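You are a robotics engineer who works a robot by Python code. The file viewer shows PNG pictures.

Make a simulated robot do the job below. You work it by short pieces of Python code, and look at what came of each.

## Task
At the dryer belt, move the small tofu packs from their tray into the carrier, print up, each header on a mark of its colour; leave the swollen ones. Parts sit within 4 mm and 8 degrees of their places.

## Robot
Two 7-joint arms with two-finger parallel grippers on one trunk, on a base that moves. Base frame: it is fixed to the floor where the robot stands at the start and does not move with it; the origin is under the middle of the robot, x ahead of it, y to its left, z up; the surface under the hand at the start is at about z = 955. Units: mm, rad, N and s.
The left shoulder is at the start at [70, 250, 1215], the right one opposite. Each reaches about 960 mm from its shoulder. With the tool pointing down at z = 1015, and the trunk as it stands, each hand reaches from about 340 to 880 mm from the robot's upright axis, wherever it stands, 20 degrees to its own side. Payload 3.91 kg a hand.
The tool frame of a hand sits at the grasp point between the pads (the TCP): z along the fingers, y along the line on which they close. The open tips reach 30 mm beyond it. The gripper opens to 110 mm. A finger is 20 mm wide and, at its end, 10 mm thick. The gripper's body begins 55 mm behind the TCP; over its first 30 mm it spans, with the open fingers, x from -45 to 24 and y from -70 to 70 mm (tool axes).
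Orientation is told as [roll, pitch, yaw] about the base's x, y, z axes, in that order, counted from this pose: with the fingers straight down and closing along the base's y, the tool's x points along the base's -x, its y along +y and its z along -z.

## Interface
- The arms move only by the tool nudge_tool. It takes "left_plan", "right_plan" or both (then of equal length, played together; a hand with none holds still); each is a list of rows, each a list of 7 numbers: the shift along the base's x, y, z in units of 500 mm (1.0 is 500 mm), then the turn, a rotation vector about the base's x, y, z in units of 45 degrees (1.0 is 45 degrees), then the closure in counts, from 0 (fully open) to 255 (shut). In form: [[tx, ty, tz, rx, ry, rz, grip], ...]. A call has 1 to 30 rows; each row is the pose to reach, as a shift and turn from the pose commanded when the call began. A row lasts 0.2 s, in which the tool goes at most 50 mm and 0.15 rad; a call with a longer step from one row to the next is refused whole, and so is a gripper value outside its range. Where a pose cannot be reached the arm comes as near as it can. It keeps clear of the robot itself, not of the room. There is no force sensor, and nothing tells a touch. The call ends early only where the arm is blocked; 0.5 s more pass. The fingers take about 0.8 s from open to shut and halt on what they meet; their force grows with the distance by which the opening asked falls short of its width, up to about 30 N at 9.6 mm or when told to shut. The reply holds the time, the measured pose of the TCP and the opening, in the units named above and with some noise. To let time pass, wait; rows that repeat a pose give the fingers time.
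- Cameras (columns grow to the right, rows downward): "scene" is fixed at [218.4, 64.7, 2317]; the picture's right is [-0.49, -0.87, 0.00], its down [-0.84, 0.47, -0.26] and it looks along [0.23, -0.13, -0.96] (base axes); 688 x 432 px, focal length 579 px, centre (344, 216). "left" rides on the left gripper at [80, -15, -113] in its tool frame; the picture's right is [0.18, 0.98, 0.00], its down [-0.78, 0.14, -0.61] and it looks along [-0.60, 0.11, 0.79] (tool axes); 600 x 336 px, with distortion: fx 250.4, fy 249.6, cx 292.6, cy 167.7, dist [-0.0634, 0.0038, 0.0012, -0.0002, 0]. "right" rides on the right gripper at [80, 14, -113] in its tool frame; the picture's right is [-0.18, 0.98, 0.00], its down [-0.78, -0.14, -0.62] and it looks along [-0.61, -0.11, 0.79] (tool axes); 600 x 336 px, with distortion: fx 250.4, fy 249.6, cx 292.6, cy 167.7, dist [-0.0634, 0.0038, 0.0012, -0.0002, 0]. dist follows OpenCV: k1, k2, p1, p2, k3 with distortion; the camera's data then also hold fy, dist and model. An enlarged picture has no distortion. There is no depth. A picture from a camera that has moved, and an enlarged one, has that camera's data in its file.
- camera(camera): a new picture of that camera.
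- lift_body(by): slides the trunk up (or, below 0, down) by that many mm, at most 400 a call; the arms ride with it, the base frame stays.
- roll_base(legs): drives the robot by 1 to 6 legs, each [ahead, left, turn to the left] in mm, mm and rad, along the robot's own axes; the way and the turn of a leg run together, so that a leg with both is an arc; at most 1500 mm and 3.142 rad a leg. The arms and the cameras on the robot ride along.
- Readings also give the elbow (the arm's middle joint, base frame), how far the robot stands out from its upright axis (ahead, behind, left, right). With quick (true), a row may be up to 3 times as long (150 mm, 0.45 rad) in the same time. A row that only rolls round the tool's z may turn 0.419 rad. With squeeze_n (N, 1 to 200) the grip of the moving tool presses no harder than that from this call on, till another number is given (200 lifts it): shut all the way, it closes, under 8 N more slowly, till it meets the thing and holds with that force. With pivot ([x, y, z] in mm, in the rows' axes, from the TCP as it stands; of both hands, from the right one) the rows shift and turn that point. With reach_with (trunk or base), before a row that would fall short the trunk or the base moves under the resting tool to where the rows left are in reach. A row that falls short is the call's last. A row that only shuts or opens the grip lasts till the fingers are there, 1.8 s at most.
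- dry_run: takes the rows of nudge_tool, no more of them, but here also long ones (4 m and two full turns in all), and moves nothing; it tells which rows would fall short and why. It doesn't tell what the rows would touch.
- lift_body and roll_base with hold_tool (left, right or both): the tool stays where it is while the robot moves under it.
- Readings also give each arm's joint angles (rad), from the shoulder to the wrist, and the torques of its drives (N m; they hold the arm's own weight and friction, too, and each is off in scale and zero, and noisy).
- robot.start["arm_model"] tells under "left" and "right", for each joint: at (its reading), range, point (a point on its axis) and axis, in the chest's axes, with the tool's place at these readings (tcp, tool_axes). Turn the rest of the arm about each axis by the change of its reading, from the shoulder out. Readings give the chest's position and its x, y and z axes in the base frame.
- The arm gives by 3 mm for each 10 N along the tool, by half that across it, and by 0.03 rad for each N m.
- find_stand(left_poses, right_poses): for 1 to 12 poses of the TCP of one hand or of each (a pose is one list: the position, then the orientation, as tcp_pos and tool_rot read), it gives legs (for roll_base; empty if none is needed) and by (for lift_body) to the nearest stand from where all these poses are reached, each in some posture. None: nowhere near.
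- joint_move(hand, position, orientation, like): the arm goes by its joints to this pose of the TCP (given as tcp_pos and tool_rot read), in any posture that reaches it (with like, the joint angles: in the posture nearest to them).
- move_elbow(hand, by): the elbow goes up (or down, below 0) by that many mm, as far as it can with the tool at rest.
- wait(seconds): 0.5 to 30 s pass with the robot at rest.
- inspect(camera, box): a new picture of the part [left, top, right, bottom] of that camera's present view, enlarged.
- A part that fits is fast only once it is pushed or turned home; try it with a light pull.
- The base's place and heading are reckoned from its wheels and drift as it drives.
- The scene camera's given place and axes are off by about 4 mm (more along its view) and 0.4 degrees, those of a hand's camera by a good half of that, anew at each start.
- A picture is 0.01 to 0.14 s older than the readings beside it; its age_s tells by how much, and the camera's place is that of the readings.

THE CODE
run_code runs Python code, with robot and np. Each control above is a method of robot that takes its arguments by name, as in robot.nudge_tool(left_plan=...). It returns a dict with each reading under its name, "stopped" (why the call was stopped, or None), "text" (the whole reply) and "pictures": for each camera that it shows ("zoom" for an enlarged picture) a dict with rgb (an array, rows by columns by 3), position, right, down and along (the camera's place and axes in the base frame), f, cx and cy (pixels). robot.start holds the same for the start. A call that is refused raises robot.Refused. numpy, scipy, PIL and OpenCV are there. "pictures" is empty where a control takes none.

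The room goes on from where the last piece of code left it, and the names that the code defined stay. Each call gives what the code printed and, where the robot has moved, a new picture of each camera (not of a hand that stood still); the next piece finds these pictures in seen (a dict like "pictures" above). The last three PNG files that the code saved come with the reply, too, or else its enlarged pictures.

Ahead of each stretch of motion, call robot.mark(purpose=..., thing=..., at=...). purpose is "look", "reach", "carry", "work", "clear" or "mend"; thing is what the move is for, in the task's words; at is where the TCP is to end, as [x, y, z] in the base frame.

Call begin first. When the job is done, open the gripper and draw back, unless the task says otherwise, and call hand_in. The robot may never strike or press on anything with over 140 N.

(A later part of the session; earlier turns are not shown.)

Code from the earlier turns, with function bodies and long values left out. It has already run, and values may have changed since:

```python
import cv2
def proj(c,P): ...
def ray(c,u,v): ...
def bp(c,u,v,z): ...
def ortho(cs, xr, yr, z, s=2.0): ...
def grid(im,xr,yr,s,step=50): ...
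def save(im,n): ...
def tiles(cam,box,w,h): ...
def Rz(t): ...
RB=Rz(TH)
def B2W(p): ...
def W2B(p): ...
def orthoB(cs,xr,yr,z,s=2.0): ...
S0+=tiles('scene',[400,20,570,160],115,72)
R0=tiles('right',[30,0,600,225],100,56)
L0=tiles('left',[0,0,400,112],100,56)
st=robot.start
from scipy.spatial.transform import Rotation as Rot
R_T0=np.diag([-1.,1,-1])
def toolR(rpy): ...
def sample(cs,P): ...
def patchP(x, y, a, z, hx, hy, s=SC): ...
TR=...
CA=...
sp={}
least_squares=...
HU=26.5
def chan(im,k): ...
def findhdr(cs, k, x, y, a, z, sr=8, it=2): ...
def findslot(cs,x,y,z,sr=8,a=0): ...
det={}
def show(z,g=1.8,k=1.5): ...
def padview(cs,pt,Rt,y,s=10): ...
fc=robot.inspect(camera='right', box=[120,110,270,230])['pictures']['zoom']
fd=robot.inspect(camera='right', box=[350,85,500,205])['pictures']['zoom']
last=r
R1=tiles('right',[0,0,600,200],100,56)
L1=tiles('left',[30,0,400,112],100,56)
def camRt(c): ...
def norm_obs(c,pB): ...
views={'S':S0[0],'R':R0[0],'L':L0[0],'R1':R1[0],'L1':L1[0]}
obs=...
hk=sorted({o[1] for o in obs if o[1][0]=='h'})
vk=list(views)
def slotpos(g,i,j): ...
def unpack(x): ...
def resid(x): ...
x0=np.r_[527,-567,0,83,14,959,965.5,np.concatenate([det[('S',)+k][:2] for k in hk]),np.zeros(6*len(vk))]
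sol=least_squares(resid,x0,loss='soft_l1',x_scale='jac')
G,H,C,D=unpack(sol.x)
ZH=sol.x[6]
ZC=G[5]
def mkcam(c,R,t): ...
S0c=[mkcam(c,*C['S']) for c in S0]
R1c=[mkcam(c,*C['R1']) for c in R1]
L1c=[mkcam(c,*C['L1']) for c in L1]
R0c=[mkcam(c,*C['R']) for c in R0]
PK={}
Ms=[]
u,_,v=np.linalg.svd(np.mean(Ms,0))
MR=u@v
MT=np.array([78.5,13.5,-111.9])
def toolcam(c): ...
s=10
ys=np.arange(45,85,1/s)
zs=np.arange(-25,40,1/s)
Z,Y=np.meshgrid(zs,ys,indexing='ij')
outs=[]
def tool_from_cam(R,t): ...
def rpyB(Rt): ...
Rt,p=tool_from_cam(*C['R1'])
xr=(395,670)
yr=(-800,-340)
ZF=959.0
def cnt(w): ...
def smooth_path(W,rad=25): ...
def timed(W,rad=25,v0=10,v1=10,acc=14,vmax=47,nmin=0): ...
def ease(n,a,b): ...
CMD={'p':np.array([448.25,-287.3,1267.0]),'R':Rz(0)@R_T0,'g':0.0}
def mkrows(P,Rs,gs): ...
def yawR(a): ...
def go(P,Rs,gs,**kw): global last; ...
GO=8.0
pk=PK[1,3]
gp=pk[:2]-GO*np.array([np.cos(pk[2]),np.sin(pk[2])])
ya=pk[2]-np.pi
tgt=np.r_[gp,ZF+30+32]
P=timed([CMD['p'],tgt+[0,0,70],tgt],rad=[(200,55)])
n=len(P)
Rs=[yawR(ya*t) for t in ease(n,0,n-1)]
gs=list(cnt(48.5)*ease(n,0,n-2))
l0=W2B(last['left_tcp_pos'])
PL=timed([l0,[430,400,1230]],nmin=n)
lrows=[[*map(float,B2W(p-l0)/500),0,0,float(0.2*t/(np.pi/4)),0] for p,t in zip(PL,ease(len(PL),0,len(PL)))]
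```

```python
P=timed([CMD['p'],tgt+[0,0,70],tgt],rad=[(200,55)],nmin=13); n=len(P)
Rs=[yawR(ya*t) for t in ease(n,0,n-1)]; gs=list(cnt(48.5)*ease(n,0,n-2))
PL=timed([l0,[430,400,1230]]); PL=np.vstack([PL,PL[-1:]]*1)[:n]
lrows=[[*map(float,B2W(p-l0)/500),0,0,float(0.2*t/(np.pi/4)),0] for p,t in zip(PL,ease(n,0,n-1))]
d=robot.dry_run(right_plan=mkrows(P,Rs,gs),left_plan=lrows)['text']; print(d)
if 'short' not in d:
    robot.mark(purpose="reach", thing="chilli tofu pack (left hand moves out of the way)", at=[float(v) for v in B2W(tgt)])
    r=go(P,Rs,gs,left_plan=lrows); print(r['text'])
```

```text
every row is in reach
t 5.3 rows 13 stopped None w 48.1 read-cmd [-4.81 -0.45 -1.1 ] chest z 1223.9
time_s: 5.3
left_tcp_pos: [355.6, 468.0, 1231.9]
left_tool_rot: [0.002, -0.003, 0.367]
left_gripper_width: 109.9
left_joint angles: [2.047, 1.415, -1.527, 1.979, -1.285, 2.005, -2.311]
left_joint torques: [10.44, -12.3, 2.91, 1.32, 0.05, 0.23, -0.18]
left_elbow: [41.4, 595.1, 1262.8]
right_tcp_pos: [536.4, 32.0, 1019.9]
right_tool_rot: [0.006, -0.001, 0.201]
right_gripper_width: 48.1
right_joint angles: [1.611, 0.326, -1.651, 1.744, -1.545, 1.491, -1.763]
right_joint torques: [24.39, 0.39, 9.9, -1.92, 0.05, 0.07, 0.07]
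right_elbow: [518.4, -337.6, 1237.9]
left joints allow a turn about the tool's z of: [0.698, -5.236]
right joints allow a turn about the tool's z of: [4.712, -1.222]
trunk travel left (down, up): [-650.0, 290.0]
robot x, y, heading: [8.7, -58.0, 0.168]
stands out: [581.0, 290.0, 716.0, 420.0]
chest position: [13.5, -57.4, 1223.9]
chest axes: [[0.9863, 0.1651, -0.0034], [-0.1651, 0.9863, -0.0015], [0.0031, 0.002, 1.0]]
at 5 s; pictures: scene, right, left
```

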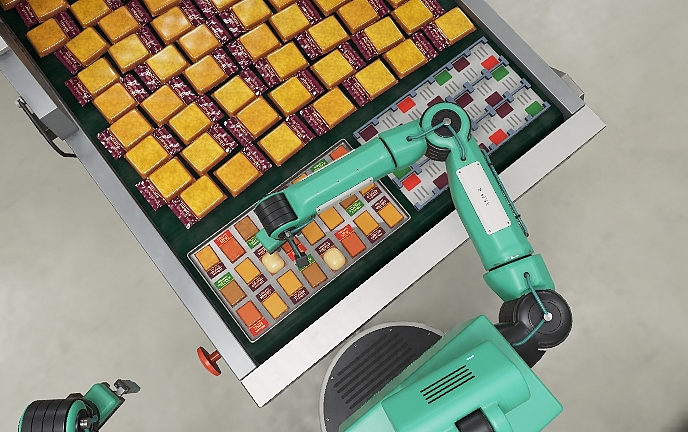

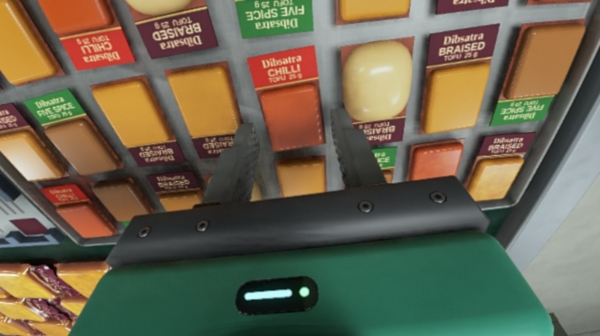

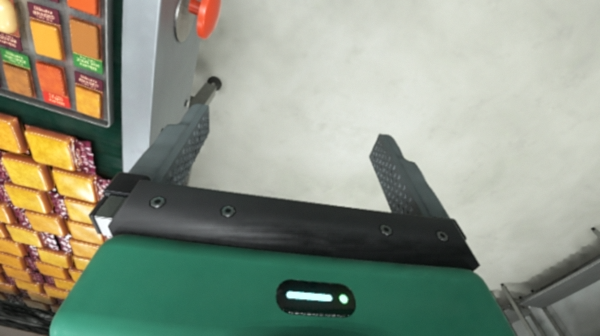

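```python
FEAT={}  # name -> (kind, x, y, angle, z)
for (i,j),p in PK.items(): FEAT['h',i,j]=(TR[i][j][0],p[0]+HU*np.cos(p[2]),p[1]+HU*np.sin(p[2]),p[2],ZH)
for i in range(3):
    for j in range(7):
        q=slotpos(G,i,j); FEAT['s',i,j]=('slot',q[0],q[1],G[2],ZC)
def zoom_on(cam,full,PB,mar=6):
    uv,z=proj(full,B2W(PB)); h,w=full['rgb'].shape[:2]
    l,t=np.floor(uv.min(0)-mar); r_,b=np.ceil(uv.max(0)+mar)
    return robot.inspect(camera=cam,box=[int(max(l,0)),int(max(t,0)),int(min(r_,w)),int(min(b,h))])['pictures']['zoom']
def corners(x,y,a,z,hx,hy):
    return np.array([[x,y,z]])+np.array([[hx,hy,0],[hx,-hy,0],[-hx,-hy,0],[-hx,hy,0]])@Rz(a).T
def body_edge(u): return 180-(u-130)*(180-172+35)/340+32  # picture row where the gripper's body starts
VIEWS=[]
def locate(maxn=12,verbose=False,skip=()):
    full=robot.camera(camera='right')['pictures']['right']
    Rg,tg=camRt(full); R=Rg; t=tg+Rg@MR.T@DMT
    cur=mkcam(full,R,t); cand=[]
    for k,f in FEAT.items():
        if k in skip: continue
        cs=corners(f[1],f[2],f[3],f[4],*((15,15) if f[0]=='slot' else (9,20))); uv,z=proj(cur,B2W(cs))
        d=(cs-t)@R
        if (z<20).any() or (np.hypot(d[:,0],d[:,1])/d[:,2]>1.4).any(): continue
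        if uv[:,0].min()<2 or uv[:,0].max()>598 or uv[:,1].min()<2 or (uv[:,1]>body_edge(uv[:,0])).any(): continue
        cand.append((np.linalg.norm(cs.mean(0)-t),k,cs))
    cand.sort(key=lambda c:c[0]); zs={}; good={}
    for _,k,cs in cand:
        if len(good)>=maxn: break
        f=FEAT[k]; z=zoom_on('right',cur,corners(f[1],f[2],f[3],f[4],*((22,22) if f[0]=='slot' else (16,27)))); zc=mkcam(z,R,t)
        o=findslot([zc],f[1],f[2],f[4],sr=5,a=f[3]) if f[0]=='slot' else findhdr([zc],f[0],f[1],f[2],f[3],f[4],sr=5)
        if o is not None and o[3]>0.88: good[k]=(norm_obs(zc,[o[0],o[1],f[4]]),o)
    ks=list(good); Pw=np.array([[FEAT[k][1],FEAT[k][2],FEAT[k][4]] for k in ks]); N=np.array([good[k][0] for k in ks])
    def rs(x):
        d=(Pw-(t+x[3:]))@(Rot.from_rotvec(x[:3]).as_matrix()@R)
        return np.r_[((d[:,:2]/d[:,2:]-N)*d[:,2:]/0.1).ravel(),x[:3]/0.003,x[3:]/2]
    s=least_squares(rs,np.zeros(6),loss='cauchy',f_scale=2,x_scale=[.001]*3+[1]*3); x=s.x
    R2=Rot.from_rotvec(x[:3]).as_matrix()@R; t2=t+x[3:]
    e=np.linalg.norm(s.fun[:2*len(ks)].reshape(-1,2),axis=1)*0.1
    Rt,p=tool_from_cam(R2,t2)
    dr=Rot.from_matrix(Rt@CMD['R'].T).as_rotvec()
    V=dict(R=R2,t=t2,Rt=Rt,p=p,full=mkcam(full,R2,t2),Rg=Rg,tg=tg,cmd=dict(CMD),read=W2B(last['right_tcp_pos']),readR=RB.T@toolR(last['right_tool_rot']),n=len(ks),dr=dr)
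    VIEWS.append(V)
    print('loc n',len(ks),'med/max',np.median(e).round(2),e.max().round(2),'vis-cmd',p-CMD['p'],'rot mrad',dr*1000,'vis-read',p-V['read'],'camcorr',x[:3]*1000,x[3:])
    if verbose:
        for k,ee in zip(ks,e): print(k,good[k][1].round(3),round(ee,2))
    return V
DMT=np.array([0,-2.1,1.2])
V=locate(verbose=True)
# fingers at this opening
def fingers(w):
    full=toolcam(robot.camera(camera='right')['pictures']['right']); outs=[]
    for sg in (-1,1):
        Pq=np.array([[x,sg*y,z] for x in (-12,12) for y in (w/2-3,w/2+14) for z in (0,34)]); uv,_=proj(full,Pq)
        l,t=np.floor(uv.min(0)); r_,b=np.ceil(uv.max(0))
        z=toolcam(robot.inspect(camera='right',box=[int(l),int(t),int(r_),int(b)])['pictures']['zoom'])
        s=14; ys=np.arange(-8,16,1/s); zs=np.arange(5,36,1/s); Z,Y=np.meshgrid(zs,ys,indexing='ij')
        im=np.clip(sample(z,np.stack([np.full_like(Y,9.7),sg*(Y+w/2),Z],-1))[0]*1.6,0,255).astype(np.uint8)
        for y in (0,10): cv2.line(im,(int((y+8)*s),0),(int((y+8)*s),650),(255,0,255),1)
        cv2.line(im,(0,25*s),(400,25*s),(255,0,255),1); outs.append(im)
    save(np.hstack(outs),'prof.png')
fingers(48.3)
```

```text
loc n 9 med/max 0.02 0.04 vis-cmd [-2.47  0.7   1.04] rot mrad [3.31 0.94 0.47] vis-read [2.34 1.15 2.14] camcorr [-0.32 -2.17  0.12] [2.81 0.73 2.96]
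('h', 1, 3) [500.65 -58.22   3.18   0.99   0.98] 0.01
('h', 1, 1) [501.45  55.83   3.19   0.99   0.98] 0.04
('h', 2, 5) [ 469.94 -173.21   -0.05    0.99    0.98] 0.02
('h', 1, 5) [ 552.16 -171.68   -0.01    0.99    0.98] 0.04
('h', 0, 5) [ 582.88 -171.11    3.13    0.99    0.98] 0.03
('h', 1, 6) [ 500.15 -231.03    3.19    0.99    0.98] 0.03
('h', 1, 0) [553.48 114.08   0.01   0.99   0.98] 0.01
('h', 0, 0) [584.15 113.17   3.1    0.99   0.98] 0.02
('h', 0, 7) [ 582.04 -286.93    3.16    0.99    0.98] 0.02
at 5 s; pictures: prof.png
```

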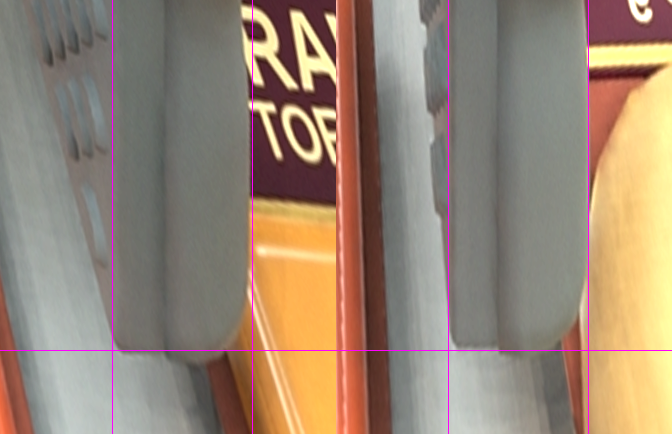

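```python
outs=[]
for k in [(1,3),(1,4),(1,5),(1,6),(1,7),(1,1),(1,0)]:
    p=PK[k]; a=p[2]; c=p[:2]-10.5*np.array([np.cos(a),np.sin(a)]); a0=a if abs(a)<1 else a-np.pi
    z=mkcam(zoom_on('right',V['full'],corners(c[0],c[1],a,ZH,32,40),2),V['R'],V['t'])
    Pp,U,W=patchP(c[0],c[1],a0,ZH,32,40,5); im=sample(z,Pp)[0].astype(np.uint8)
    rel=(V['t']-np.r_[c,ZH])@Rz(a0)
    row=im[150:170].astype(float).mean(0); sat=row.max(1)-row.min(1); idx=np.where(sat[:]>45)[0]
    mid=200; l=mid
    while l>0 and sat[l]>35: l-=1
    r_=mid
    while r_<399 and sat[r_]>35: r_+=1
    print(k,'cam rel',rel,'left',W[0,l],'right',W[0,r_],'slopes',(W[0,l]-rel[1])/rel[2],(W[0,r_]-rel[1])/rel[2])
    for v in (-22,22): cv2.line(im,(int((40-v)*5),0),(int((40-v)*5),30),(0,255,255),1)
    outs.append(im)
outs.append(outs[0]*0)
save(np.vstack([np.hstack(outs[:4]),np.hstack(outs[4:])]),'m.png')
```

```text
(1, 3) cam rel [-83.36  13.88 168.29] left 20.1 right -21.700000000000003 slopes 0.03698528322773607 -0.21140114812951855
(1, 4) cam rel [-64.62  68.43 168.29] left 22.3 right -22.1 slopes -0.2740869410919879 -0.5379232461700286
(1, 5) cam rel [-63.04 127.37 168.29] left 22.7 right -23.700000000000003 slopes -0.621965477873382 -0.8976863011981813
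(1, 6) cam rel [-74.56 190.24 168.29] left 22.9 right -25.900000000000006 slopes -0.9943650867729846 -1.2843473319938945
(1, 7) cam rel [-85.79 242.61 168.29] left 22.9 right -13.899999999999999 slopes -1.3055626151690627 -1.5242377509094207
(1, 1) cam rel [ -89.14 -101.7   168.29] left 23.1 right -22.299999999999997 slopes 0.7416216410817295 0.4718430768803094
(1, 0) cam rel [ -64.86 -162.62  168.29] left 24.9 right -22.700000000000003 slopes 1.1143098182208615 0.831458283948007
at 5 s; pictures: m.png
```

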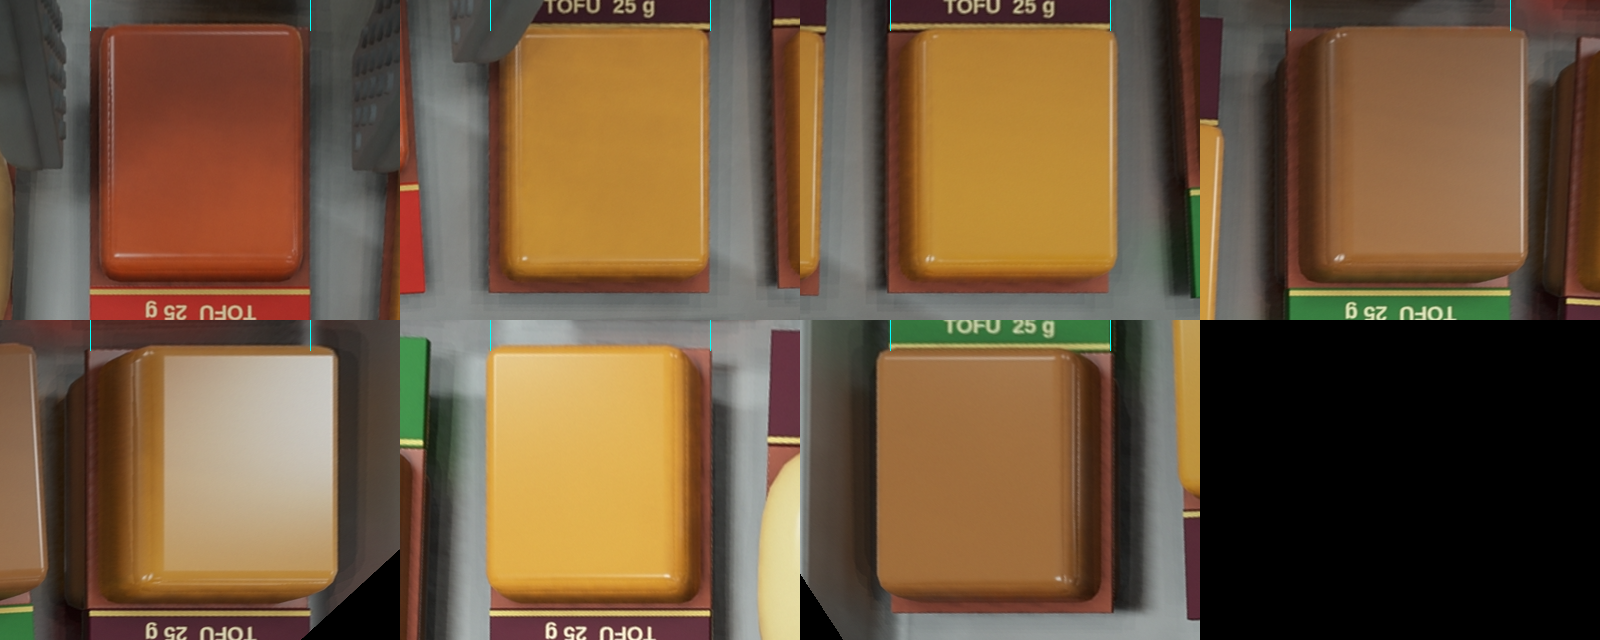

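```python
ZG=ZF+30+2.5
def grip_pose(k,flip,dy=0):
    pk=PK[k]; a=pk[2]; gp=pk[:2]-GO*np.array([np.cos(a),np.sin(a)])
    ya=(a+np.pi/2)%np.pi-np.pi/2+(np.pi if flip else 0)
    return np.r_[gp+[0,dy],ZG],ya
def corr(V,p,R):
    # command that should give the true pose p,R
    e=V['p']-V['cmd']['p']; return p-e, Rot.from_rotvec(-V['dr']).as_matrix()@R
def descend(p1,R1,fr=(0.25,0.62,0.9,1.0),lat=(0.7,1,1,1)):
    p0=CMD['p']; P=[np.r_[p0[:2]+(p1-p0)[:2]*l,p0[2]+(p1[2]-p0[2])*f] for f,l in zip(fr,lat)]
    rv=Rot.from_matrix(R1@CMD['R'].T).as_rotvec(); Rs=[Rot.from_rotvec(rv*l).as_matrix()@CMD['R'] for l in lat]
    return P,Rs
p,ya=grip_pose((1,3),False,dy=-0.3); p1,R1_=corr(V,p,yawR(ya))
P,Rs=descend(p1,R1_); gs=[CMD['g']]*len(P)
P.append(P[-1]); Rs.append(Rs[-1]); gs.append(255)
robot.mark(purpose="reach", thing="chilli tofu pack", at=[float(v) for v in B2W(p1)])
r=go(P,Rs,gs,squeeze_n=8)
V=locate(skip=[('h',1,3)]); print('want',p,'is',V['p'])
def inhand(V,kind,hdr_near_cam,zt=None):
    # pack pose in the tool frame, from its header
    Rt,pt_=V['Rt'],V['p']; zt=(ZG-ZH) if zt is None else zt
    s=1 if hdr_near_cam else -1
    h=pt_+Rt@[s*(HU+GO),0,zt]; ax=Rt@[s,0,0]; a=np.arctan2(ax[1],ax[0])
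    z=mkcam(zoom_on('right',V['full'],corners(h[0],h[1],a,h[2],16,27)),V['R'],V['t'])
    o=findhdr([z],kind,h[0],h[1],a,h[2],sr=5)
    return o,h,z
o,h,z=inhand(V,'r',True); print(o,h,FEAT['h',1,3])
zz=robot.inspect(camera='right',box=[200,50,400,200])
```

```text
t 7.2 rows 5 stopped None w 41.6 read-cmd [-2.53  1.07  0.44] chest z 1224.0
loc n 4 med/max 0.02 0.02 vis-cmd [-1.43  1.33  2.07] rot mrad [-3.05 -0.05  0.94] vis-read [1.1  0.26 1.63] camcorr [ 0.36 -1.85  1.09] [2.08 1.01 1.77]
want [539.13 -56.82 991.5 ] is [540.18 -56.19 992.53]
[504.84 -57.71  -3.11   0.99   0.99] [505.73 -57.61 966.77] ('r', np.float64(504.65703179803444), np.float64(-57.76068875776013), np.float64(3.177543532288942), np.float64(965.7613137475205))
at 7 s; pictures: scene, right, 174_zoom.png, 175_zoom.png, 176_zoom.png
```

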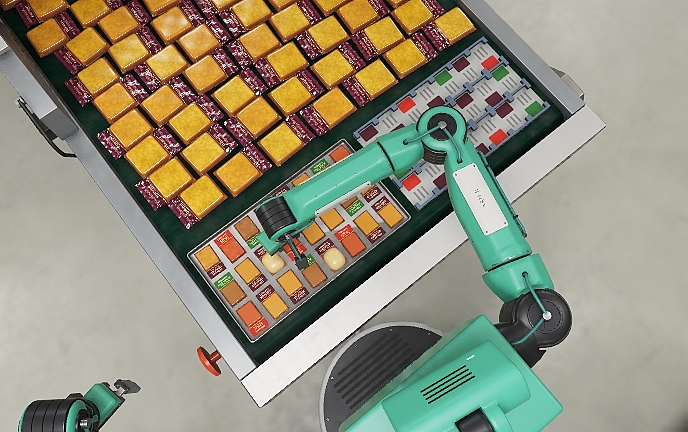

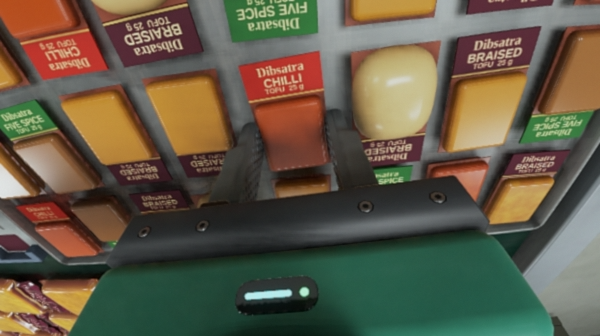

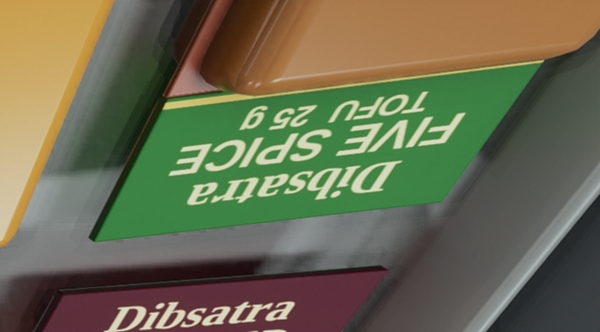

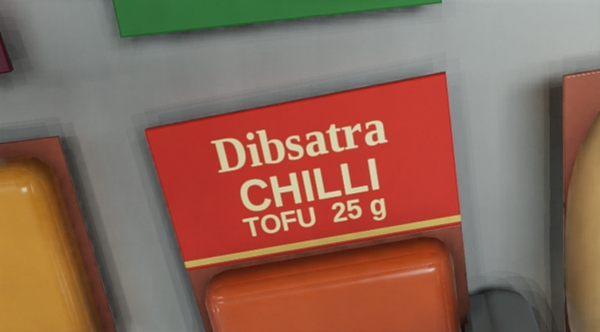

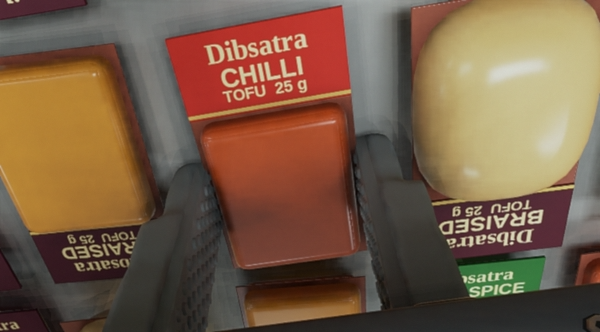

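```python
def pocket(i,j):
    c=np.array([G[0],G[1],0])+Rz(G[2])@[-(i-1)*G[3],-62.0*(j-3),0]
    return np.array([c[0],c[1],G[2]+(np.pi if CA[i][j][1]=='N' else 0)])
def inhand(V,kind,near,zt=None):
    Rt,pt_=V['Rt'],V['p']; s=1 if near else -1
    h=pt_+Rt@[s*(HU+GO),0,(ZG-ZH+0.5) if zt is None else zt]; ax=Rt@[s,0,0]; a=np.arctan2(ax[1],ax[0])
    z=mkcam(zoom_on('right',V['full'],corners(h[0],h[1],a,h[2],16,27)),V['R'],V['t'])
    o=findhdr([z],kind,h[0],h[1],a,h[2],sr=5)
    if o is None or o[3]<0.85: print('inhand failed',o); return None
    q=V['t']+(np.array([o[0],o[1],h[2]])-V['t'])/o[4]   # height from the print's size
    ax=np.array([np.cos(o[2]),np.sin(o[2]),0]); c=q-HU*ax
    ct=(c-pt_)@Rt; at=ax@Rt
    print('inhand: centre in tool',ct,'ang',round(np.degrees(np.arctan2(at[1]*s,at[0]*s)),2),'cc',o[3].round(3),'| map',c,round(np.degrees(o[2]),2))
    return dict(c=c,a=o[2],ct=ct,at=at)
IH=inhand(V,'r',True)
def place_pose(pk,ct,at,yaw_near,dz):
    # hand pose (upright) that puts the held pack's centre on the pocket, dz above its floor
    a_t=np.arctan2((R_T0@at)[1],(R_T0@at)[0]); ya=pk[2]-a_t; ya=(ya-yaw_near+np.pi)%(2*np.pi)-np.pi+yaw_near
    return np.array([pk[0],pk[1],ZC+(ZH-ZF)+dz])-yawR(ya)@ct,ya
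ph,ya=place_pose(pocket(1,3),IH['ct'],IH['at'],-np.pi,15)
ERR=np.array([-2.0,1.0,1.5]); pc=ph-ERR; p0=CMD['p']; ZT=ZG+55
P=timed([p0,np.r_[p0[:2],ZT],np.r_[pc[:2],ZT],pc],rad=[(30,70),(70,30)],nmin=27,v0=10,v1=6,acc=8); n=len(P)
y0=rpyB(CMD['R'])[2]; tt=np.r_[0,0,np.cumsum(np.minimum(np.minimum(0.35+0.4*np.arange(n-3),0.35+0.4*np.arange(n-3)[::-1]),1))]; tt=np.r_[tt/tt[-1],1]
Rs=[yawR(y0+(ya-y0)*t) for t in tt]; gs=[255]*n
print(n,ph,ya,np.abs(np.diff(tt)).max()*abs(ya-y0)); print(P[:6],P[-5:])
d=robot.dry_run(right_plan=mkrows(P,Rs,gs))['text']; print(d)
if 'short' not in d:
    robot.mark(purpose="carry", thing="chilli tofu pack to a red mark in the carrier", at=[float(v) for v in B2W(pc)])
    r=go(P,Rs,gs); del FEAT['h',1,3]; print(r['right_joint angles'])
    V=locate(verbose=True); IH=inhand(V,'r',True); print('pocket',pocket(1,3))
    zz=robot.inspect(camera='right',box=[200,30,400,200])
```

```text
inhand: centre in tool [ 8.68 -0.23 26.44] ang 0.16 cc 0.995 | map [531.54 -56.9  966.09] -178.08
27 [ 520.23 -571.29 1007.79] -3.1430575663636784 0.14317754865482635
[[ 541.61  -57.52 1000.46]
 [ 541.6   -57.6  1018.46]
 [ 541.13  -70.27 1036.63]
 [ 540.3   -92.11 1043.85]
 [ 539.44 -115.09 1046.23]
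 [ 538.57 -138.2  1046.5 ]] [[ 523.78 -531.08 1044.87]
 [ 522.93 -553.51 1039.53]
 [ 522.31 -570.2  1025.98]
 [ 522.23 -572.29 1012.29]
 [ 522.23 -572.29 1006.29]]
every row is in reach
t 13.8 rows 27 stopped None w 41.6 read-cmd [-0.65  2.29 -0.99] chest z 1227.2
[1.63, 1.363, -1.716, 1.773, -1.58, 1.482, 0.408]
loc n 6 med/max 0.08 0.11 vis-cmd [0.53 1.37 1.74] rot mrad [-2.02 -1.22  1.89] vis-read [ 1.18 -0.92  2.73] camcorr [-1.05  1.06 -0.32] [ 0.2  -2.07  0.85]
('s', 1, 2) [ 543.51 -507.25   -0.      0.92    1.  ] 0.08
('s', 1, 4) [ 515.24 -630.49   -0.      0.93    1.  ] 0.1
('s', 1, 5) [ 542.71 -692.24   -0.      0.88    1.  ] 0.08
('s', 1, 1) [ 515.67 -445.53   -0.      0.94    1.  ] 0.11
('s', 1, 0) [ 543.95 -383.8    -0.      0.89    1.  ] 0.05
('h', 2, 7) [ 473.05 -287.19    0.02    0.99    1.  ] 0.01
inhand: centre in tool [ 8.67 -0.3  26.49] ang 0.3 cc 0.985 | map [ 531.46 -570.67  981.55] -0.27
pocket [ 528.91 -571.08   -0.  ]
at 14 s; pictures: scene, right, 188_zoom.png, 189_zoom.png, 190_zoom.png
```

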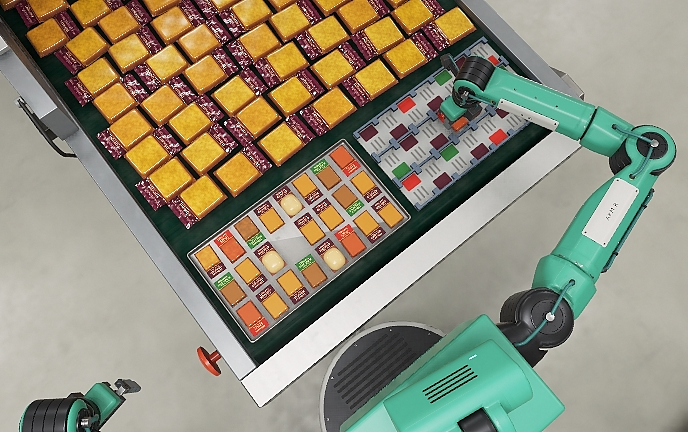

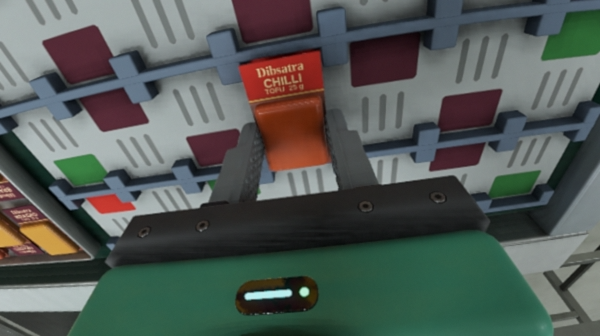

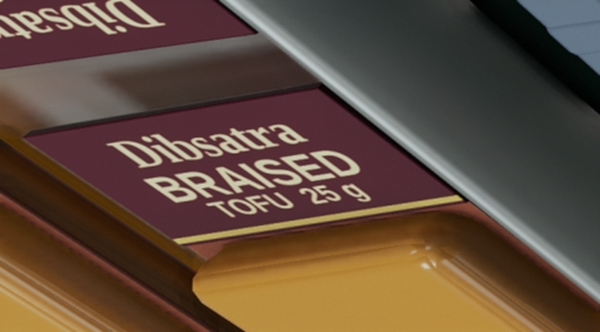

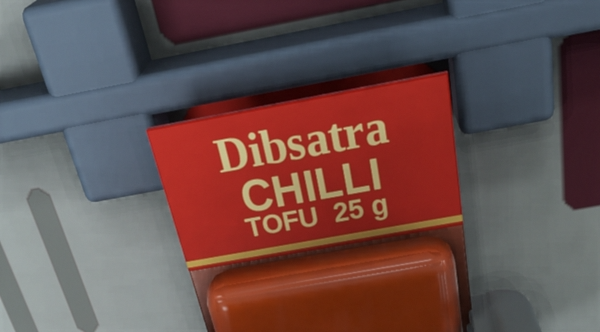

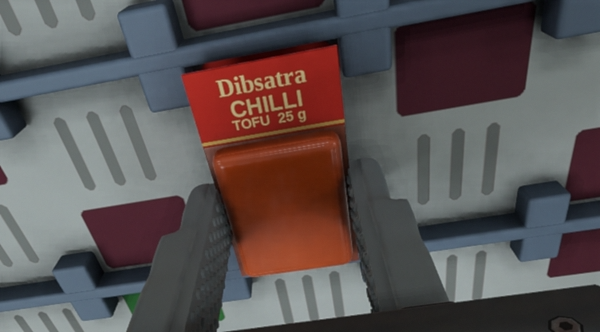

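```python
ZP=ZC+7.1   # print height of a seated pack
def place_rows(V,IH,pk,extra=0.2):
    da=(pk[2]-IH['a']+np.pi)%(2*np.pi)-np.pi
    pt_=np.array([pk[0],pk[1],ZP-extra])+Rz(da)@(V['p']-IH['c'])
    p1=CMD['p']+(pt_-V['p']); R1_=Rz(da)@CMD['R']
    print('place shift',p1-CMD['p'],round(np.degrees(da),2))
    return descend(p1,R1_,fr=(0.15,0.5,0.85,1.0),lat=(0.85,1,1,1))
P,Rs=place_rows(V,IH,pocket(1,3))
robot.mark(purpose="carry", thing="chilli tofu pack into its pocket", at=[float(v) for v in B2W(P[-1])])
r=go(P,Rs,[255]*len(P))
V=locate(); IH=inhand(V,'r',True); print('pocket',pocket(1,3))
zz=robot.inspect(camera='right',box=[200,30,400,200])
```

```text
place shift [ -2.55  -0.41 -15.05] 0.03
t 14.9 rows 4 stopped None w 41.6 read-cmd [-1.67  0.76  0.76] chest z 1227.2
loc n 4 med/max 0.05 0.1 vis-cmd [0.19 0.59 2.36] rot mrad [-0.52 -1.64  1.65] vis-read [ 1.86 -0.18  1.6 ] camcorr [-0.05 -0.42 -0.33] [ 0.55 -2.04  1.24]
inhand: centre in tool [ 8.68 -0.26 26.43] ang 0.21 cc 0.986 | map [ 528.6  -571.86  967.19] -0.18
pocket [ 528.91 -571.08   -0.  ]
at 15 s; pictures: scene, right, 199_zoom.png, 200_zoom.png, 201_zoom.png
```

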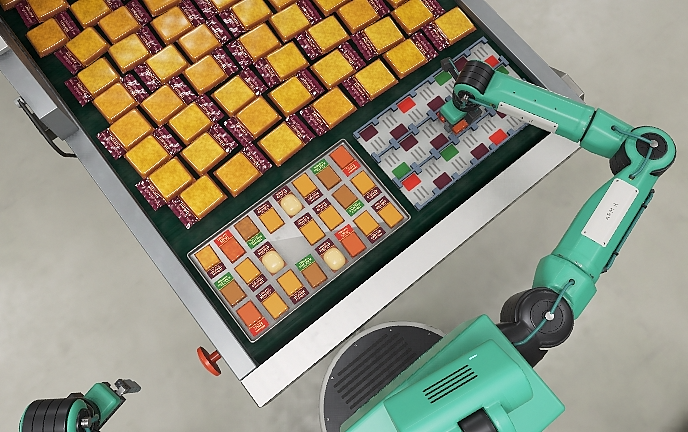

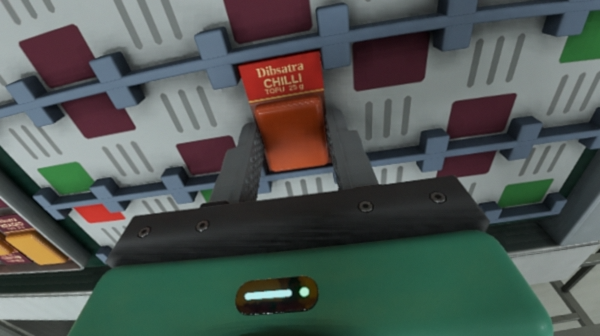

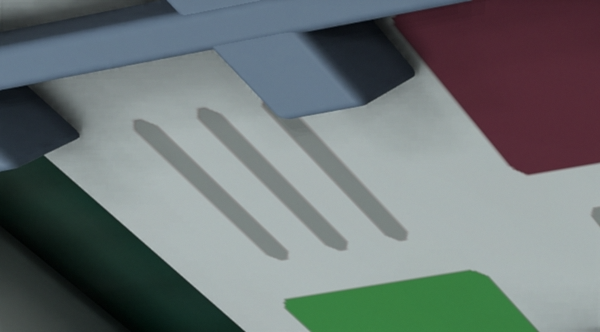

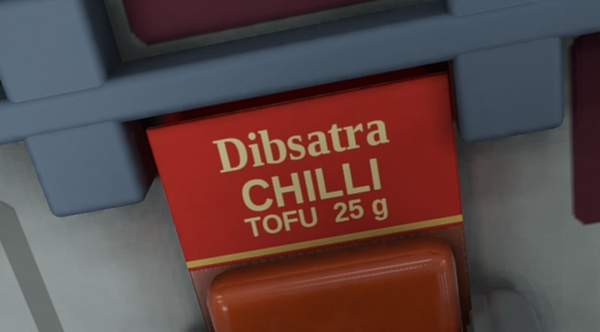

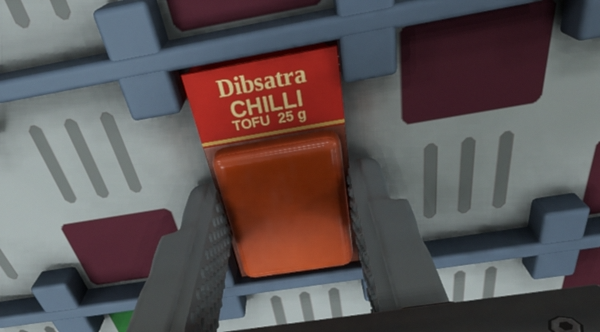

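```python
SW={(0,4):(615.0,-116.7),(1,2):(531.7,1.3),(2,4):(447.2,-116.4)}
# swollen packs' headers as extra landmarks
for k,(x,y) in SW.items():
    o=findhdr(S0c,'p',x+HU,y,0.01,972,sr=5); A=[];b=[]
    for cs in (S0c,R1c,L1c,R0c):
        q=findhdr(cs,'p',o[0],o[1],o[2],972,sr=5)
        if q is not None and q[3]>0.95:
            t=W2B(cs[0]['position']); d=np.array([q[0],q[1],972])-t; d/=np.linalg.norm(d); M=np.eye(3)-np.outer(d,d); A.append(M); b.append(M@t)
    X=np.linalg.lstsq(np.vstack(A),np.concatenate(b),rcond=None)[0]; print(k,len(A),X,np.degrees(o[2]))
    FEAT[('w',)+k]=('p',X[0],X[1],o[2],X[2]); SW[k]=np.array([X[0]-HU*np.cos(o[2]),X[1]-HU*np.sin(o[2]),o[2]])
LEFT={k:v for k,v in PK.items() if k!=(1,3)}; PLACED={}; PEND={(1,3):'r'}
def gaps(k):
    p,ya=grip_pose(k,False); out=[]
    for sg,nb in ((1,(k[0],k[1]-1)),(-1,(k[0],k[1]+1))):
        q=LEFT.get(nb,SW.get(nb))
        if nb[1] in (-1,8): out.append(np.nan); continue
        if q is None: out.append(60); continue
        a=(q[2]+np.pi/2)%np.pi-np.pi/2; g=[]
        for u in (-11,11):
            e=p[:2]+(Rz(ya)@[u,sg*22,0])[:2]; g.append(-sg*((e-q[:2])@Rz(a)[:2,1])-22)
        out.append(min(g))
    return out
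def opening(k):
    gl,gr=gaps(k); cl=min((gl-10)/2,3.0); cr=min((gr-10)/2,3.0)
    return 44+cl+cr,(cl-cr)/2
ERR=np.array([0.3,1.0,1.7])
def nearsw(k): return (k[0],k[1]-1) in SW or (k[0],k[1]+1) in SW
NAME={'p':'braised','r':'chilli','g':'five spice'}
def update_placed():
    if not PEND: return
    full=mkcam(robot.camera(camera='scene')['pictures']['scene'],*C['S'])
    for k,kind in list(PEND.items()):
        pk=pocket(*k); h=pk[:2]+HU*np.array([np.cos(pk[2]),np.sin(pk[2])])
        z=mkcam(zoom_on('scene',full,corners(h[0],h[1],0,ZP,60,60)),*C['S'])
        o=findhdr([z],kind,h[0],h[1],pk[2],ZP-0.2,sr=6)
        if o is not None and o[3]>0.97:
            c=o[:2]-HU*np.array([np.cos(o[2]),np.sin(o[2])]); PLACED[k]=np.r_[c,o[2]]; FEAT[('c',)+k]=(kind,o[0],o[1],o[2],ZP-0.2); del PEND[k]
            print('  placed',k,'off',c-pk[:2],'deg',round(np.degrees((o[2]-pk[2]+np.pi)%(2*np.pi)-np.pi),2),'scale',o[4].round(4))
def travel(p0,pc,ya,g,zt=None):
    zt=ZT if zt is None else zt
    P=timed([p0,np.r_[p0[:2],zt],np.r_[pc[:2],zt],pc],rad=[(32,70),(70,min(30,zt-pc[2]-6))],v0=10,v1=7,acc=12); n=len(P)
    y0=np.arctan2(-CMD['R'][1,0],-CMD['R'][0,0]); dy=(ya-y0+np.pi)%(2*np.pi)-np.pi
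    return list(P),[yawR(y0+dy*t) for t in ease(n,2,n-2)],[g]*n
def to_pack(k,w=None,dy=None,hz=None):
    if w is None: w,dy=opening(k)
    p,ya=grip_pose(k,True,dy); hz=hz or (28 if nearsw(k) else 18)
    pc=p+[0,0,hz]-ERR; g=cnt(w+0.3)
    P,Rs,gs=travel(CMD['p'],pc,ya,g)
    robot.mark(purpose="reach", thing="let go, then next %s tofu pack"%NAME[TR[k[0]][k[1]][0]], at=[float(v) for v in B2W(pc)])
    print('== to pack',k,'gaps',np.round(gaps(k),1),'w',round(w,1),'dy',round(dy,2))
    go([CMD['p']]+P,[CMD['R']]+Rs,[g]+gs); update_placed()
    return locate(),dy
FEAT.pop(('s',1,3))
V,dy=to_pack((1,4))
```

```text
(0, 4) 2 [ 641.51 -116.37  974.04] 0.8466081374820158
(1, 2) 4 [557.96   1.49 973.8 ] 0.5683811286934869
(2, 4) 3 [ 473.39 -115.58  973.74] 0.5254226539086917
== to pack (1, 4) gaps [60.  13.1] w 48.6 dy 0.72
t 19.3 rows 16 stopped None w 48.5 read-cmd [-0.89  0.73 -0.4 ] chest z 1221.4
loc n 8 med/max 0.04 0.06 vis-cmd [2.78 0.9  2.08] rot mrad [0.49 3.25 2.45] vis-read [3.67 0.18 2.48] camcorr [ 2.03  0.83 -0.52] [ 0.89 -1.16  1.82]
at 19 s; pictures: scene, right, 214_zoom.png, 215_zoom.png, 216_zoom.png
```

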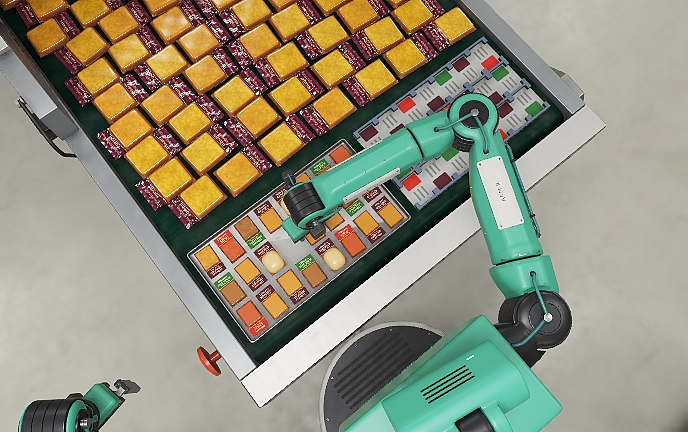

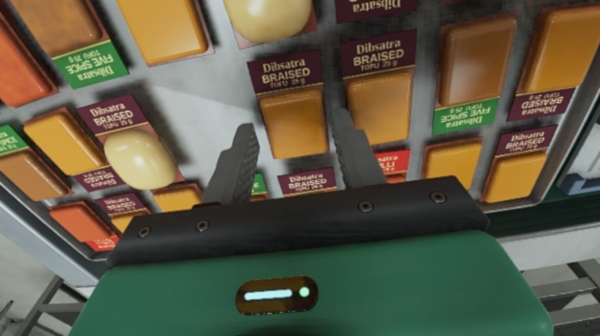

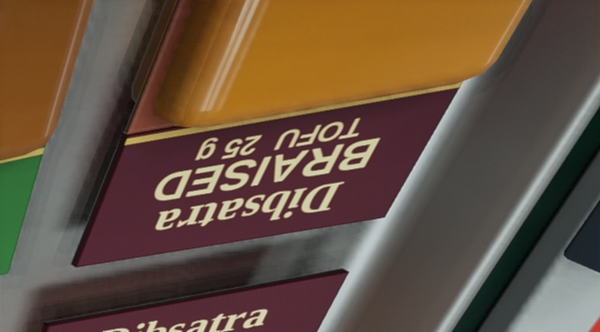

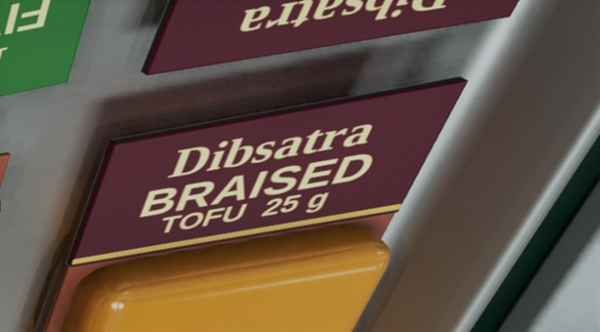

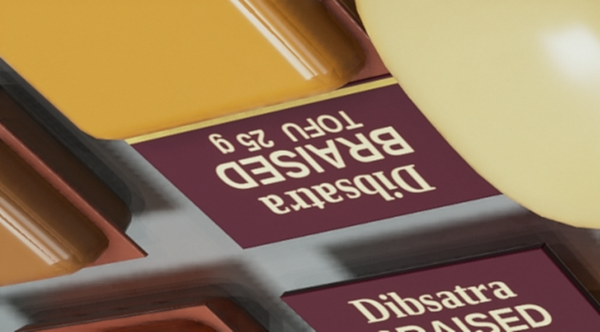

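```python
SHOTS=[]
def shot(): SHOTS.append(robot.inspect(camera='right',box=[190,35,410,195])['pictures']['zoom']['rgb'])
def montage():
    ims=[cv2.resize(s,(480,266),interpolation=cv2.INTER_AREA) for s in SHOTS[-9:]]
    if not ims: return
    while len(ims)%3: ims.append(ims[0]*0)
    save(np.vstack([np.hstack(ims[k:k+3]) for k in range(0,len(ims),3)]),'m.png'); SHOTS.clear()
def grasp(k,V,dy):
    kind,dr=TR[k[0]][k[1]]
    p,ya=grip_pose(k,True,dy); p1,R1_=corr(V,p-[0,0,0.6],yawR(ya))
    P,Rs=descend(p1,R1_,fr=(0.2,0.55,0.87,1.0),lat=(0.85,1,1,1)); gs=[CMD['g']]*len(P)
    robot.mark(purpose="reach", thing="%s tofu pack"%NAME[kind], at=[float(v) for v in B2W(p1)])
    r=go(P+[P[-1]],Rs+[Rs[-1]],gs+[255],squeeze_n=8)
    FEAT.pop(('h',)+k,None); LEFT.pop(k,None)
    V=locate(); print('  grasp off',V['p']-p); IH=inhand(V,kind,dr=='F'); shot()
    assert 40.5<r['right_gripper_width']<43 and IH is not None and abs(V['p'][2]-ZG)<2.5 and abs(IH['c'][2]-ZH)<1.5,'grasp'
    return IH
ERRC=np.array([0.4,1.0,1.9])
def carry(k,q,IH):
    kind,dr=TR[k[0]][k[1]]; assert CA[q[0]][q[1]]==kind+dr and q not in PLACED and q not in PEND
    ph,ya=place_pose(pocket(*q),IH['ct'],IH['at'],np.pi,15); pc=ph-ERRC
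    P,Rs,gs=travel(CMD['p'],pc,ya,255)
    robot.mark(purpose="carry", thing="%s tofu pack to a mark of its colour in the carrier"%NAME[kind], at=[float(v) for v in B2W(pc)])
    r=go(P,Rs,gs); update_placed()
    V=locate(); I2=inhand(V,kind,dr=='F')
    assert I2 is not None and np.abs(I2['ct']-IH['ct']).max()<2 and V['n']>=2,'carry'
    return V,I2
def lower(k,q,V,IH):
    kind,dr=TR[k[0]][k[1]]; pk=pocket(*q)
    P,Rs=place_rows(V,IH,pk,extra=0.4)
    robot.mark(purpose="carry", thing="%s tofu pack into its pocket"%NAME[kind], at=[float(v) for v in B2W(P[-1])])
    go(P,Rs,[255]*len(P)); FEAT.pop(('s',)+q,None); PEND[q]=kind
    V=locate(); I2=inhand(V,kind,dr=='F'); shot()
    off=I2['c']-[pk[0],pk[1],ZP]; print('  seated off',off)
    assert np.abs(off[:2]).max()<2.2 and abs(off[2])<1.8,'seat'
def cycle(k,q,V=None,dy=None):
    if V is None: V,dy=to_pack(k)
    assert V['n']>=2
    IH=grasp(k,V,dy); V,IH=carry(k,q,IH); lower(k,q,V,IH)
try: cycle((1,4),(1,4),V,dy)
finally: montage()
```

```text
t 21.3 rows 5 stopped None w 41.5 read-cmd [-3.08  1.21  0.78] chest z 1221.4
loc n 4 med/max 0.02 0.03 vis-cmd [1.04 0.59 2.26] rot mrad [1.15 2.75 0.04] vis-read [ 4.11 -0.63  1.48] camcorr [ 0.64 -0.58 -2.24] [ 0.96 -1.58  1.8 ]
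  grasp off [-1.74 -0.32 -0.42]
inhand: centre in tool [ 9.86 -0.22 25.03] ang 0.41 cc 0.992 | map [ 531.13 -115.52  966.05] -2.17
t 25.6 rows 16 stopped None w 41.5 read-cmd [-1.56  1.95 -0.28] chest z 1223.6
  placed (1, 3) off [ 0.   -1.07] deg 0.18 scale 1.0017
loc n 4 med/max 0.07 0.44 vis-cmd [0.2  0.65 1.65] rot mrad [ 3.67 -1.4  -7.06] vis-read [ 1.76 -1.3   1.93] camcorr [ 2.09  0.43 -3.33] [ 1.48 -4.19  1.19]
inhand: centre in tool [ 9.93 -0.18 24.97] ang 0.34 cc 0.986 | map [ 528.54 -633.44  981.17] -0.58
place shift [  0.1    0.3  -14.88] 0.33
t 26.7 rows 4 stopped None w 41.5 read-cmd [-2.42  2.59  0.3 ] chest z 1223.7
loc n 4 med/max 0.07 0.46 vis-cmd [-0.49  0.94  2.43] rot mrad [ 2.99 -1.41 -4.8 ] vis-read [ 1.93 -1.65  2.13] camcorr [ 2.51  0.93 -1.74] [-0.03 -3.12  2.  ]
inhand: centre in tool [ 9.93 -0.19 24.98] ang 0.35 cc 0.987 | map [ 527.96 -632.78  967.07] -0.13
  seated off [-0.68  0.3   0.38]
at 27 s; pictures: scene, right, m.png
```

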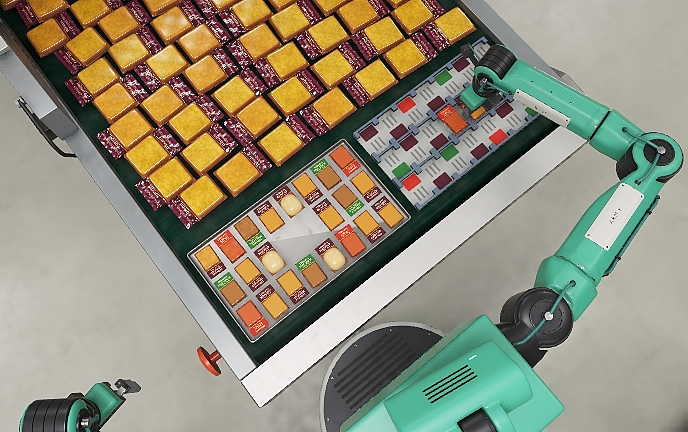

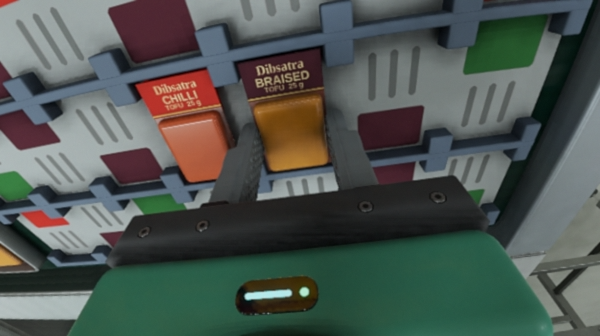

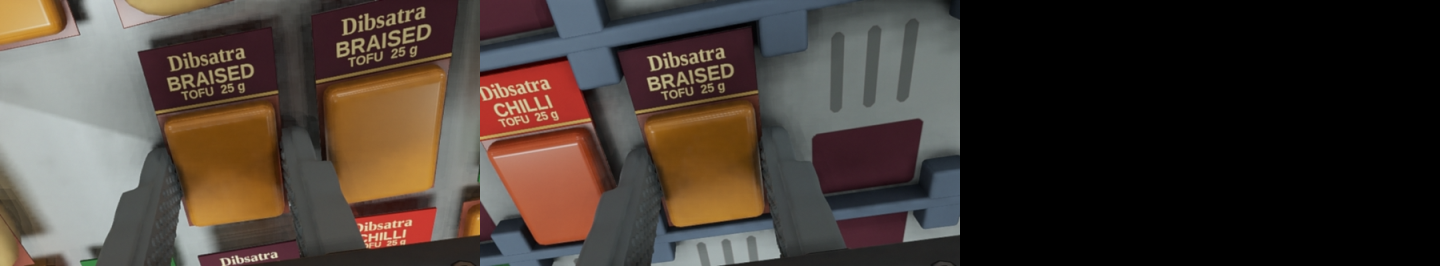

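```python
V=locate(skip=[('c',1,3)],verbose=True)
f=FEAT['c',1,3]; z=mkcam(zoom_on('right',V['full'],corners(f[1],f[2],f[3],f[4],16,27)),V['R'],V['t'])
o=findhdr([z],'r',f[1],f[2],f[3],f[4],sr=4); print(o,f)
A=[];b=[]
for t,q in ((V['t'],[o[0],o[1],f[4]]),(C['S'][1],[f[1],f[2],f[4]])):
    d=np.array(q)-t; d/=np.linalg.norm(d); M=np.eye(3)-np.outer(d,d); A.append(M); b.append(M@t)
X=np.linalg.lstsq(np.vstack(A),np.concatenate(b),rcond=None)[0]; print('triangulated',X,'by scale',V['t']+(np.array([o[0],o[1],f[4]])-V['t'])/o[4])
```

```text
loc n 3 med/max 0.06 0.08 vis-cmd [-0.5   1.09  2.48] rot mrad [ 2.11 -1.87 -4.33] vis-read [ 1.92 -1.49  2.19] camcorr [ 1.64  0.48 -1.27] [-0.09 -2.83  2.1 ]
('s', 1, 6) [ 515.47 -753.02   -0.      0.95    1.  ] 0.01
('s', 1, 2) [ 544.13 -508.83   -0.      0.9     1.  ] 0.08
('s', 1, 1) [ 516.65 -447.94   -0.      0.94    1.  ] 0.06
[ 554.94 -571.79   -0.      1.      1.01] ('r', np.float64(555.4121705445817), np.float64(-572.1832587642292), np.float64(-0.0011761412111428223), np.float64(966.4924012641847))
triangulated [ 555.19 -572.01  967.  ] by scale [ 555.2  -572.25  967.34]
at 27 s; pictures: 251_zoom.png, 252_zoom.png, 253_zoom.png
```

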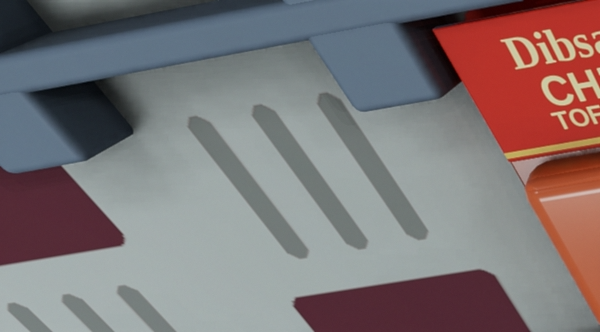

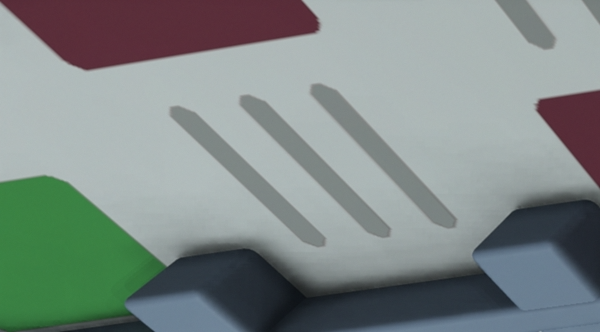

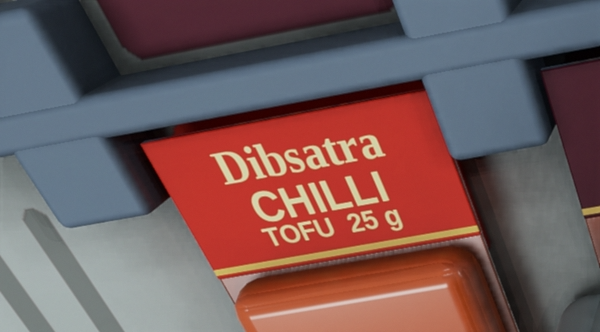

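```python
ZP=967.1
FEAT['c',1,3]=('r',555.22,-572.0,f[3],966.9)
try:
    cycle((1,5),(2,5))
    cycle((1,6),(2,6))
finally: montage()
```

```text
== to pack (1, 5) gaps [60.  15.1] w 49.6 dy 0.21
t 31.2 rows 16 stopped None w 49.6 read-cmd [-2.25  1.2  -2.3 ] chest z 1223.0
  placed (1, 4) off [-0.48  0.58] deg 0.14 scale 1.0005
loc n 8 med/max 0.02 0.04 vis-cmd [1.65 1.11 0.35] rot mrad [-2.3  -0.22  0.56] vis-read [ 3.9  -0.09  2.65] camcorr [-0.22  0.43  0.37] [ 2.21 -1.85  2.8 ]
t 33.4 rows 5 stopped None w 41.5 read-cmd [-1.6   0.81  0.05] chest z 1223.0
loc n 2 med/max 0.02 0.02 vis-cmd [0.9  0.76 1.6 ] rot mrad [-3.49 -4.52  3.02] vis-read [ 2.49 -0.05  1.55] camcorr [-1.12 -0.15 -0.37] [ 1.41 -0.44  1.21]
  grasp off [-0.75 -0.35  0.65]
inhand: centre in tool [ 7.95 -0.27 26.45] ang 0.35 cc 0.992 | map [ 530.08 -173.16  965.74] -0.49
t 37.8 rows 17 stopped None w 41.4 read-cmd [-2.3   2.66  0.59] chest z 1224.3
loc n 4 med/max 0.02 0.04 vis-cmd [-0.18  1.12  3.42] rot mrad [1.03 0.01 2.8 ] vis-read [ 2.12 -1.55  2.83] camcorr [-0.22  0.9  -0.71] [-1.08 -1.49  1.61]
inhand: centre in tool [ 8.01 -0.24 26.55] ang 0.3 cc 0.987 | map [ 444.76 -694.58  982.78] -0.03
place shift [  0.52  -0.11 -16.08] -0.22
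t 38.8 rows 4 stopped None w 41.5 read-cmd [-0.81  0.81  1.47] chest z 1224.4
loc n 4 med/max 0.02 0.03 vis-cmd [0.39 0.79 3.59] rot mrad [ 1.71 -0.6  -2.52] vis-read [ 1.2  -0.03  2.12] camcorr [-0.86  0.69 -0.01] [-0.8  -2.01  2.04]
inhand: centre in tool [ 8.02 -0.24 26.44] ang 0.29 cc 0.988 | map [ 445.86 -695.08  966.98] -0.54
  seated off [ 0.58 -0.36 -0.12]
== to pack (1, 6) gaps [60.  12.2] w 48.1 dy 0.95
t 43.3 rows 16 stopped None w 48.7 read-cmd [-2.21  2.56 -0.4 ] chest z 1226.5
loc n 3 med/max 0.02 0.03 vis-cmd [1.75 1.62 1.18] rot mrad [ 2.48 -2.22 -2.77] vis-read [ 3.96 -0.94  1.58] camcorr [-0.61  1.21 -0.3 ] [ 1.2  -1.24  2.73]
t 45.1 rows 5 stopped None w 41.6 read-cmd [-2.58  2.07 -1.32] chest z 1226.6
loc n 2 med/max 0.01 0.01 vis-cmd [1.06 1.31 1.38] rot mrad [-1.87  1.15  0.65] vis-read [ 3.64 -0.76  2.7 ] camcorr [-0.4   0.02  0.58] [ 0.31 -1.92  2.38]
  grasp off [-0.68 -0.32 -0.4 ]
inhand: centre in tool [-6.96 -0.2  25.22] ang 0.35 cc 0.993 | map [ 530.92 -231.87  965.9 ] -177.49
t 49.7 rows 17 stopped None w 41.6 read-cmd [-1.42  2.25  1.83] chest z 1222.9
  placed (2, 5) off [ 0.5  -0.31] deg -0.28 scale 1.0003
loc n 4 med/max 0.04 0.05 vis-cmd [-0.28  1.56  4.08] rot mrad [-0.61 -6.08 -1.72] vis-read [ 1.13 -0.69  2.25] camcorr [-0.07  0.83 -0.44] [-1.4  -2.56  2.53]
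inhand: centre in tool [-6.87 -0.28 25.43] ang 0.16 cc 0.995 | map [ 444.57 -756.08  983.28] -180.16
place shift [  0.44  -0.65 -16.58] -0.09
t 50.7 rows 4 stopped None w 41.7 read-cmd [-2.65  2.42  1.31] chest z 1223.0
loc n 2 med/max 0.02 0.02 vis-cmd [-0.26  1.29  4.61] rot mrad [-1.08 -3.9  -0.58] vis-read [ 2.39 -1.13  3.31] camcorr [0.76 0.62 0.03] [-0.62 -2.97  3.63]
inhand: centre in tool [-6.89 -0.26 25.16] ang 0.25 cc 0.995 | map [ 444.96 -757.04  967.52] 179.73
  seated off [-0.05 -0.32  0.42]
at 51 s; pictures: scene, right, m.png
```

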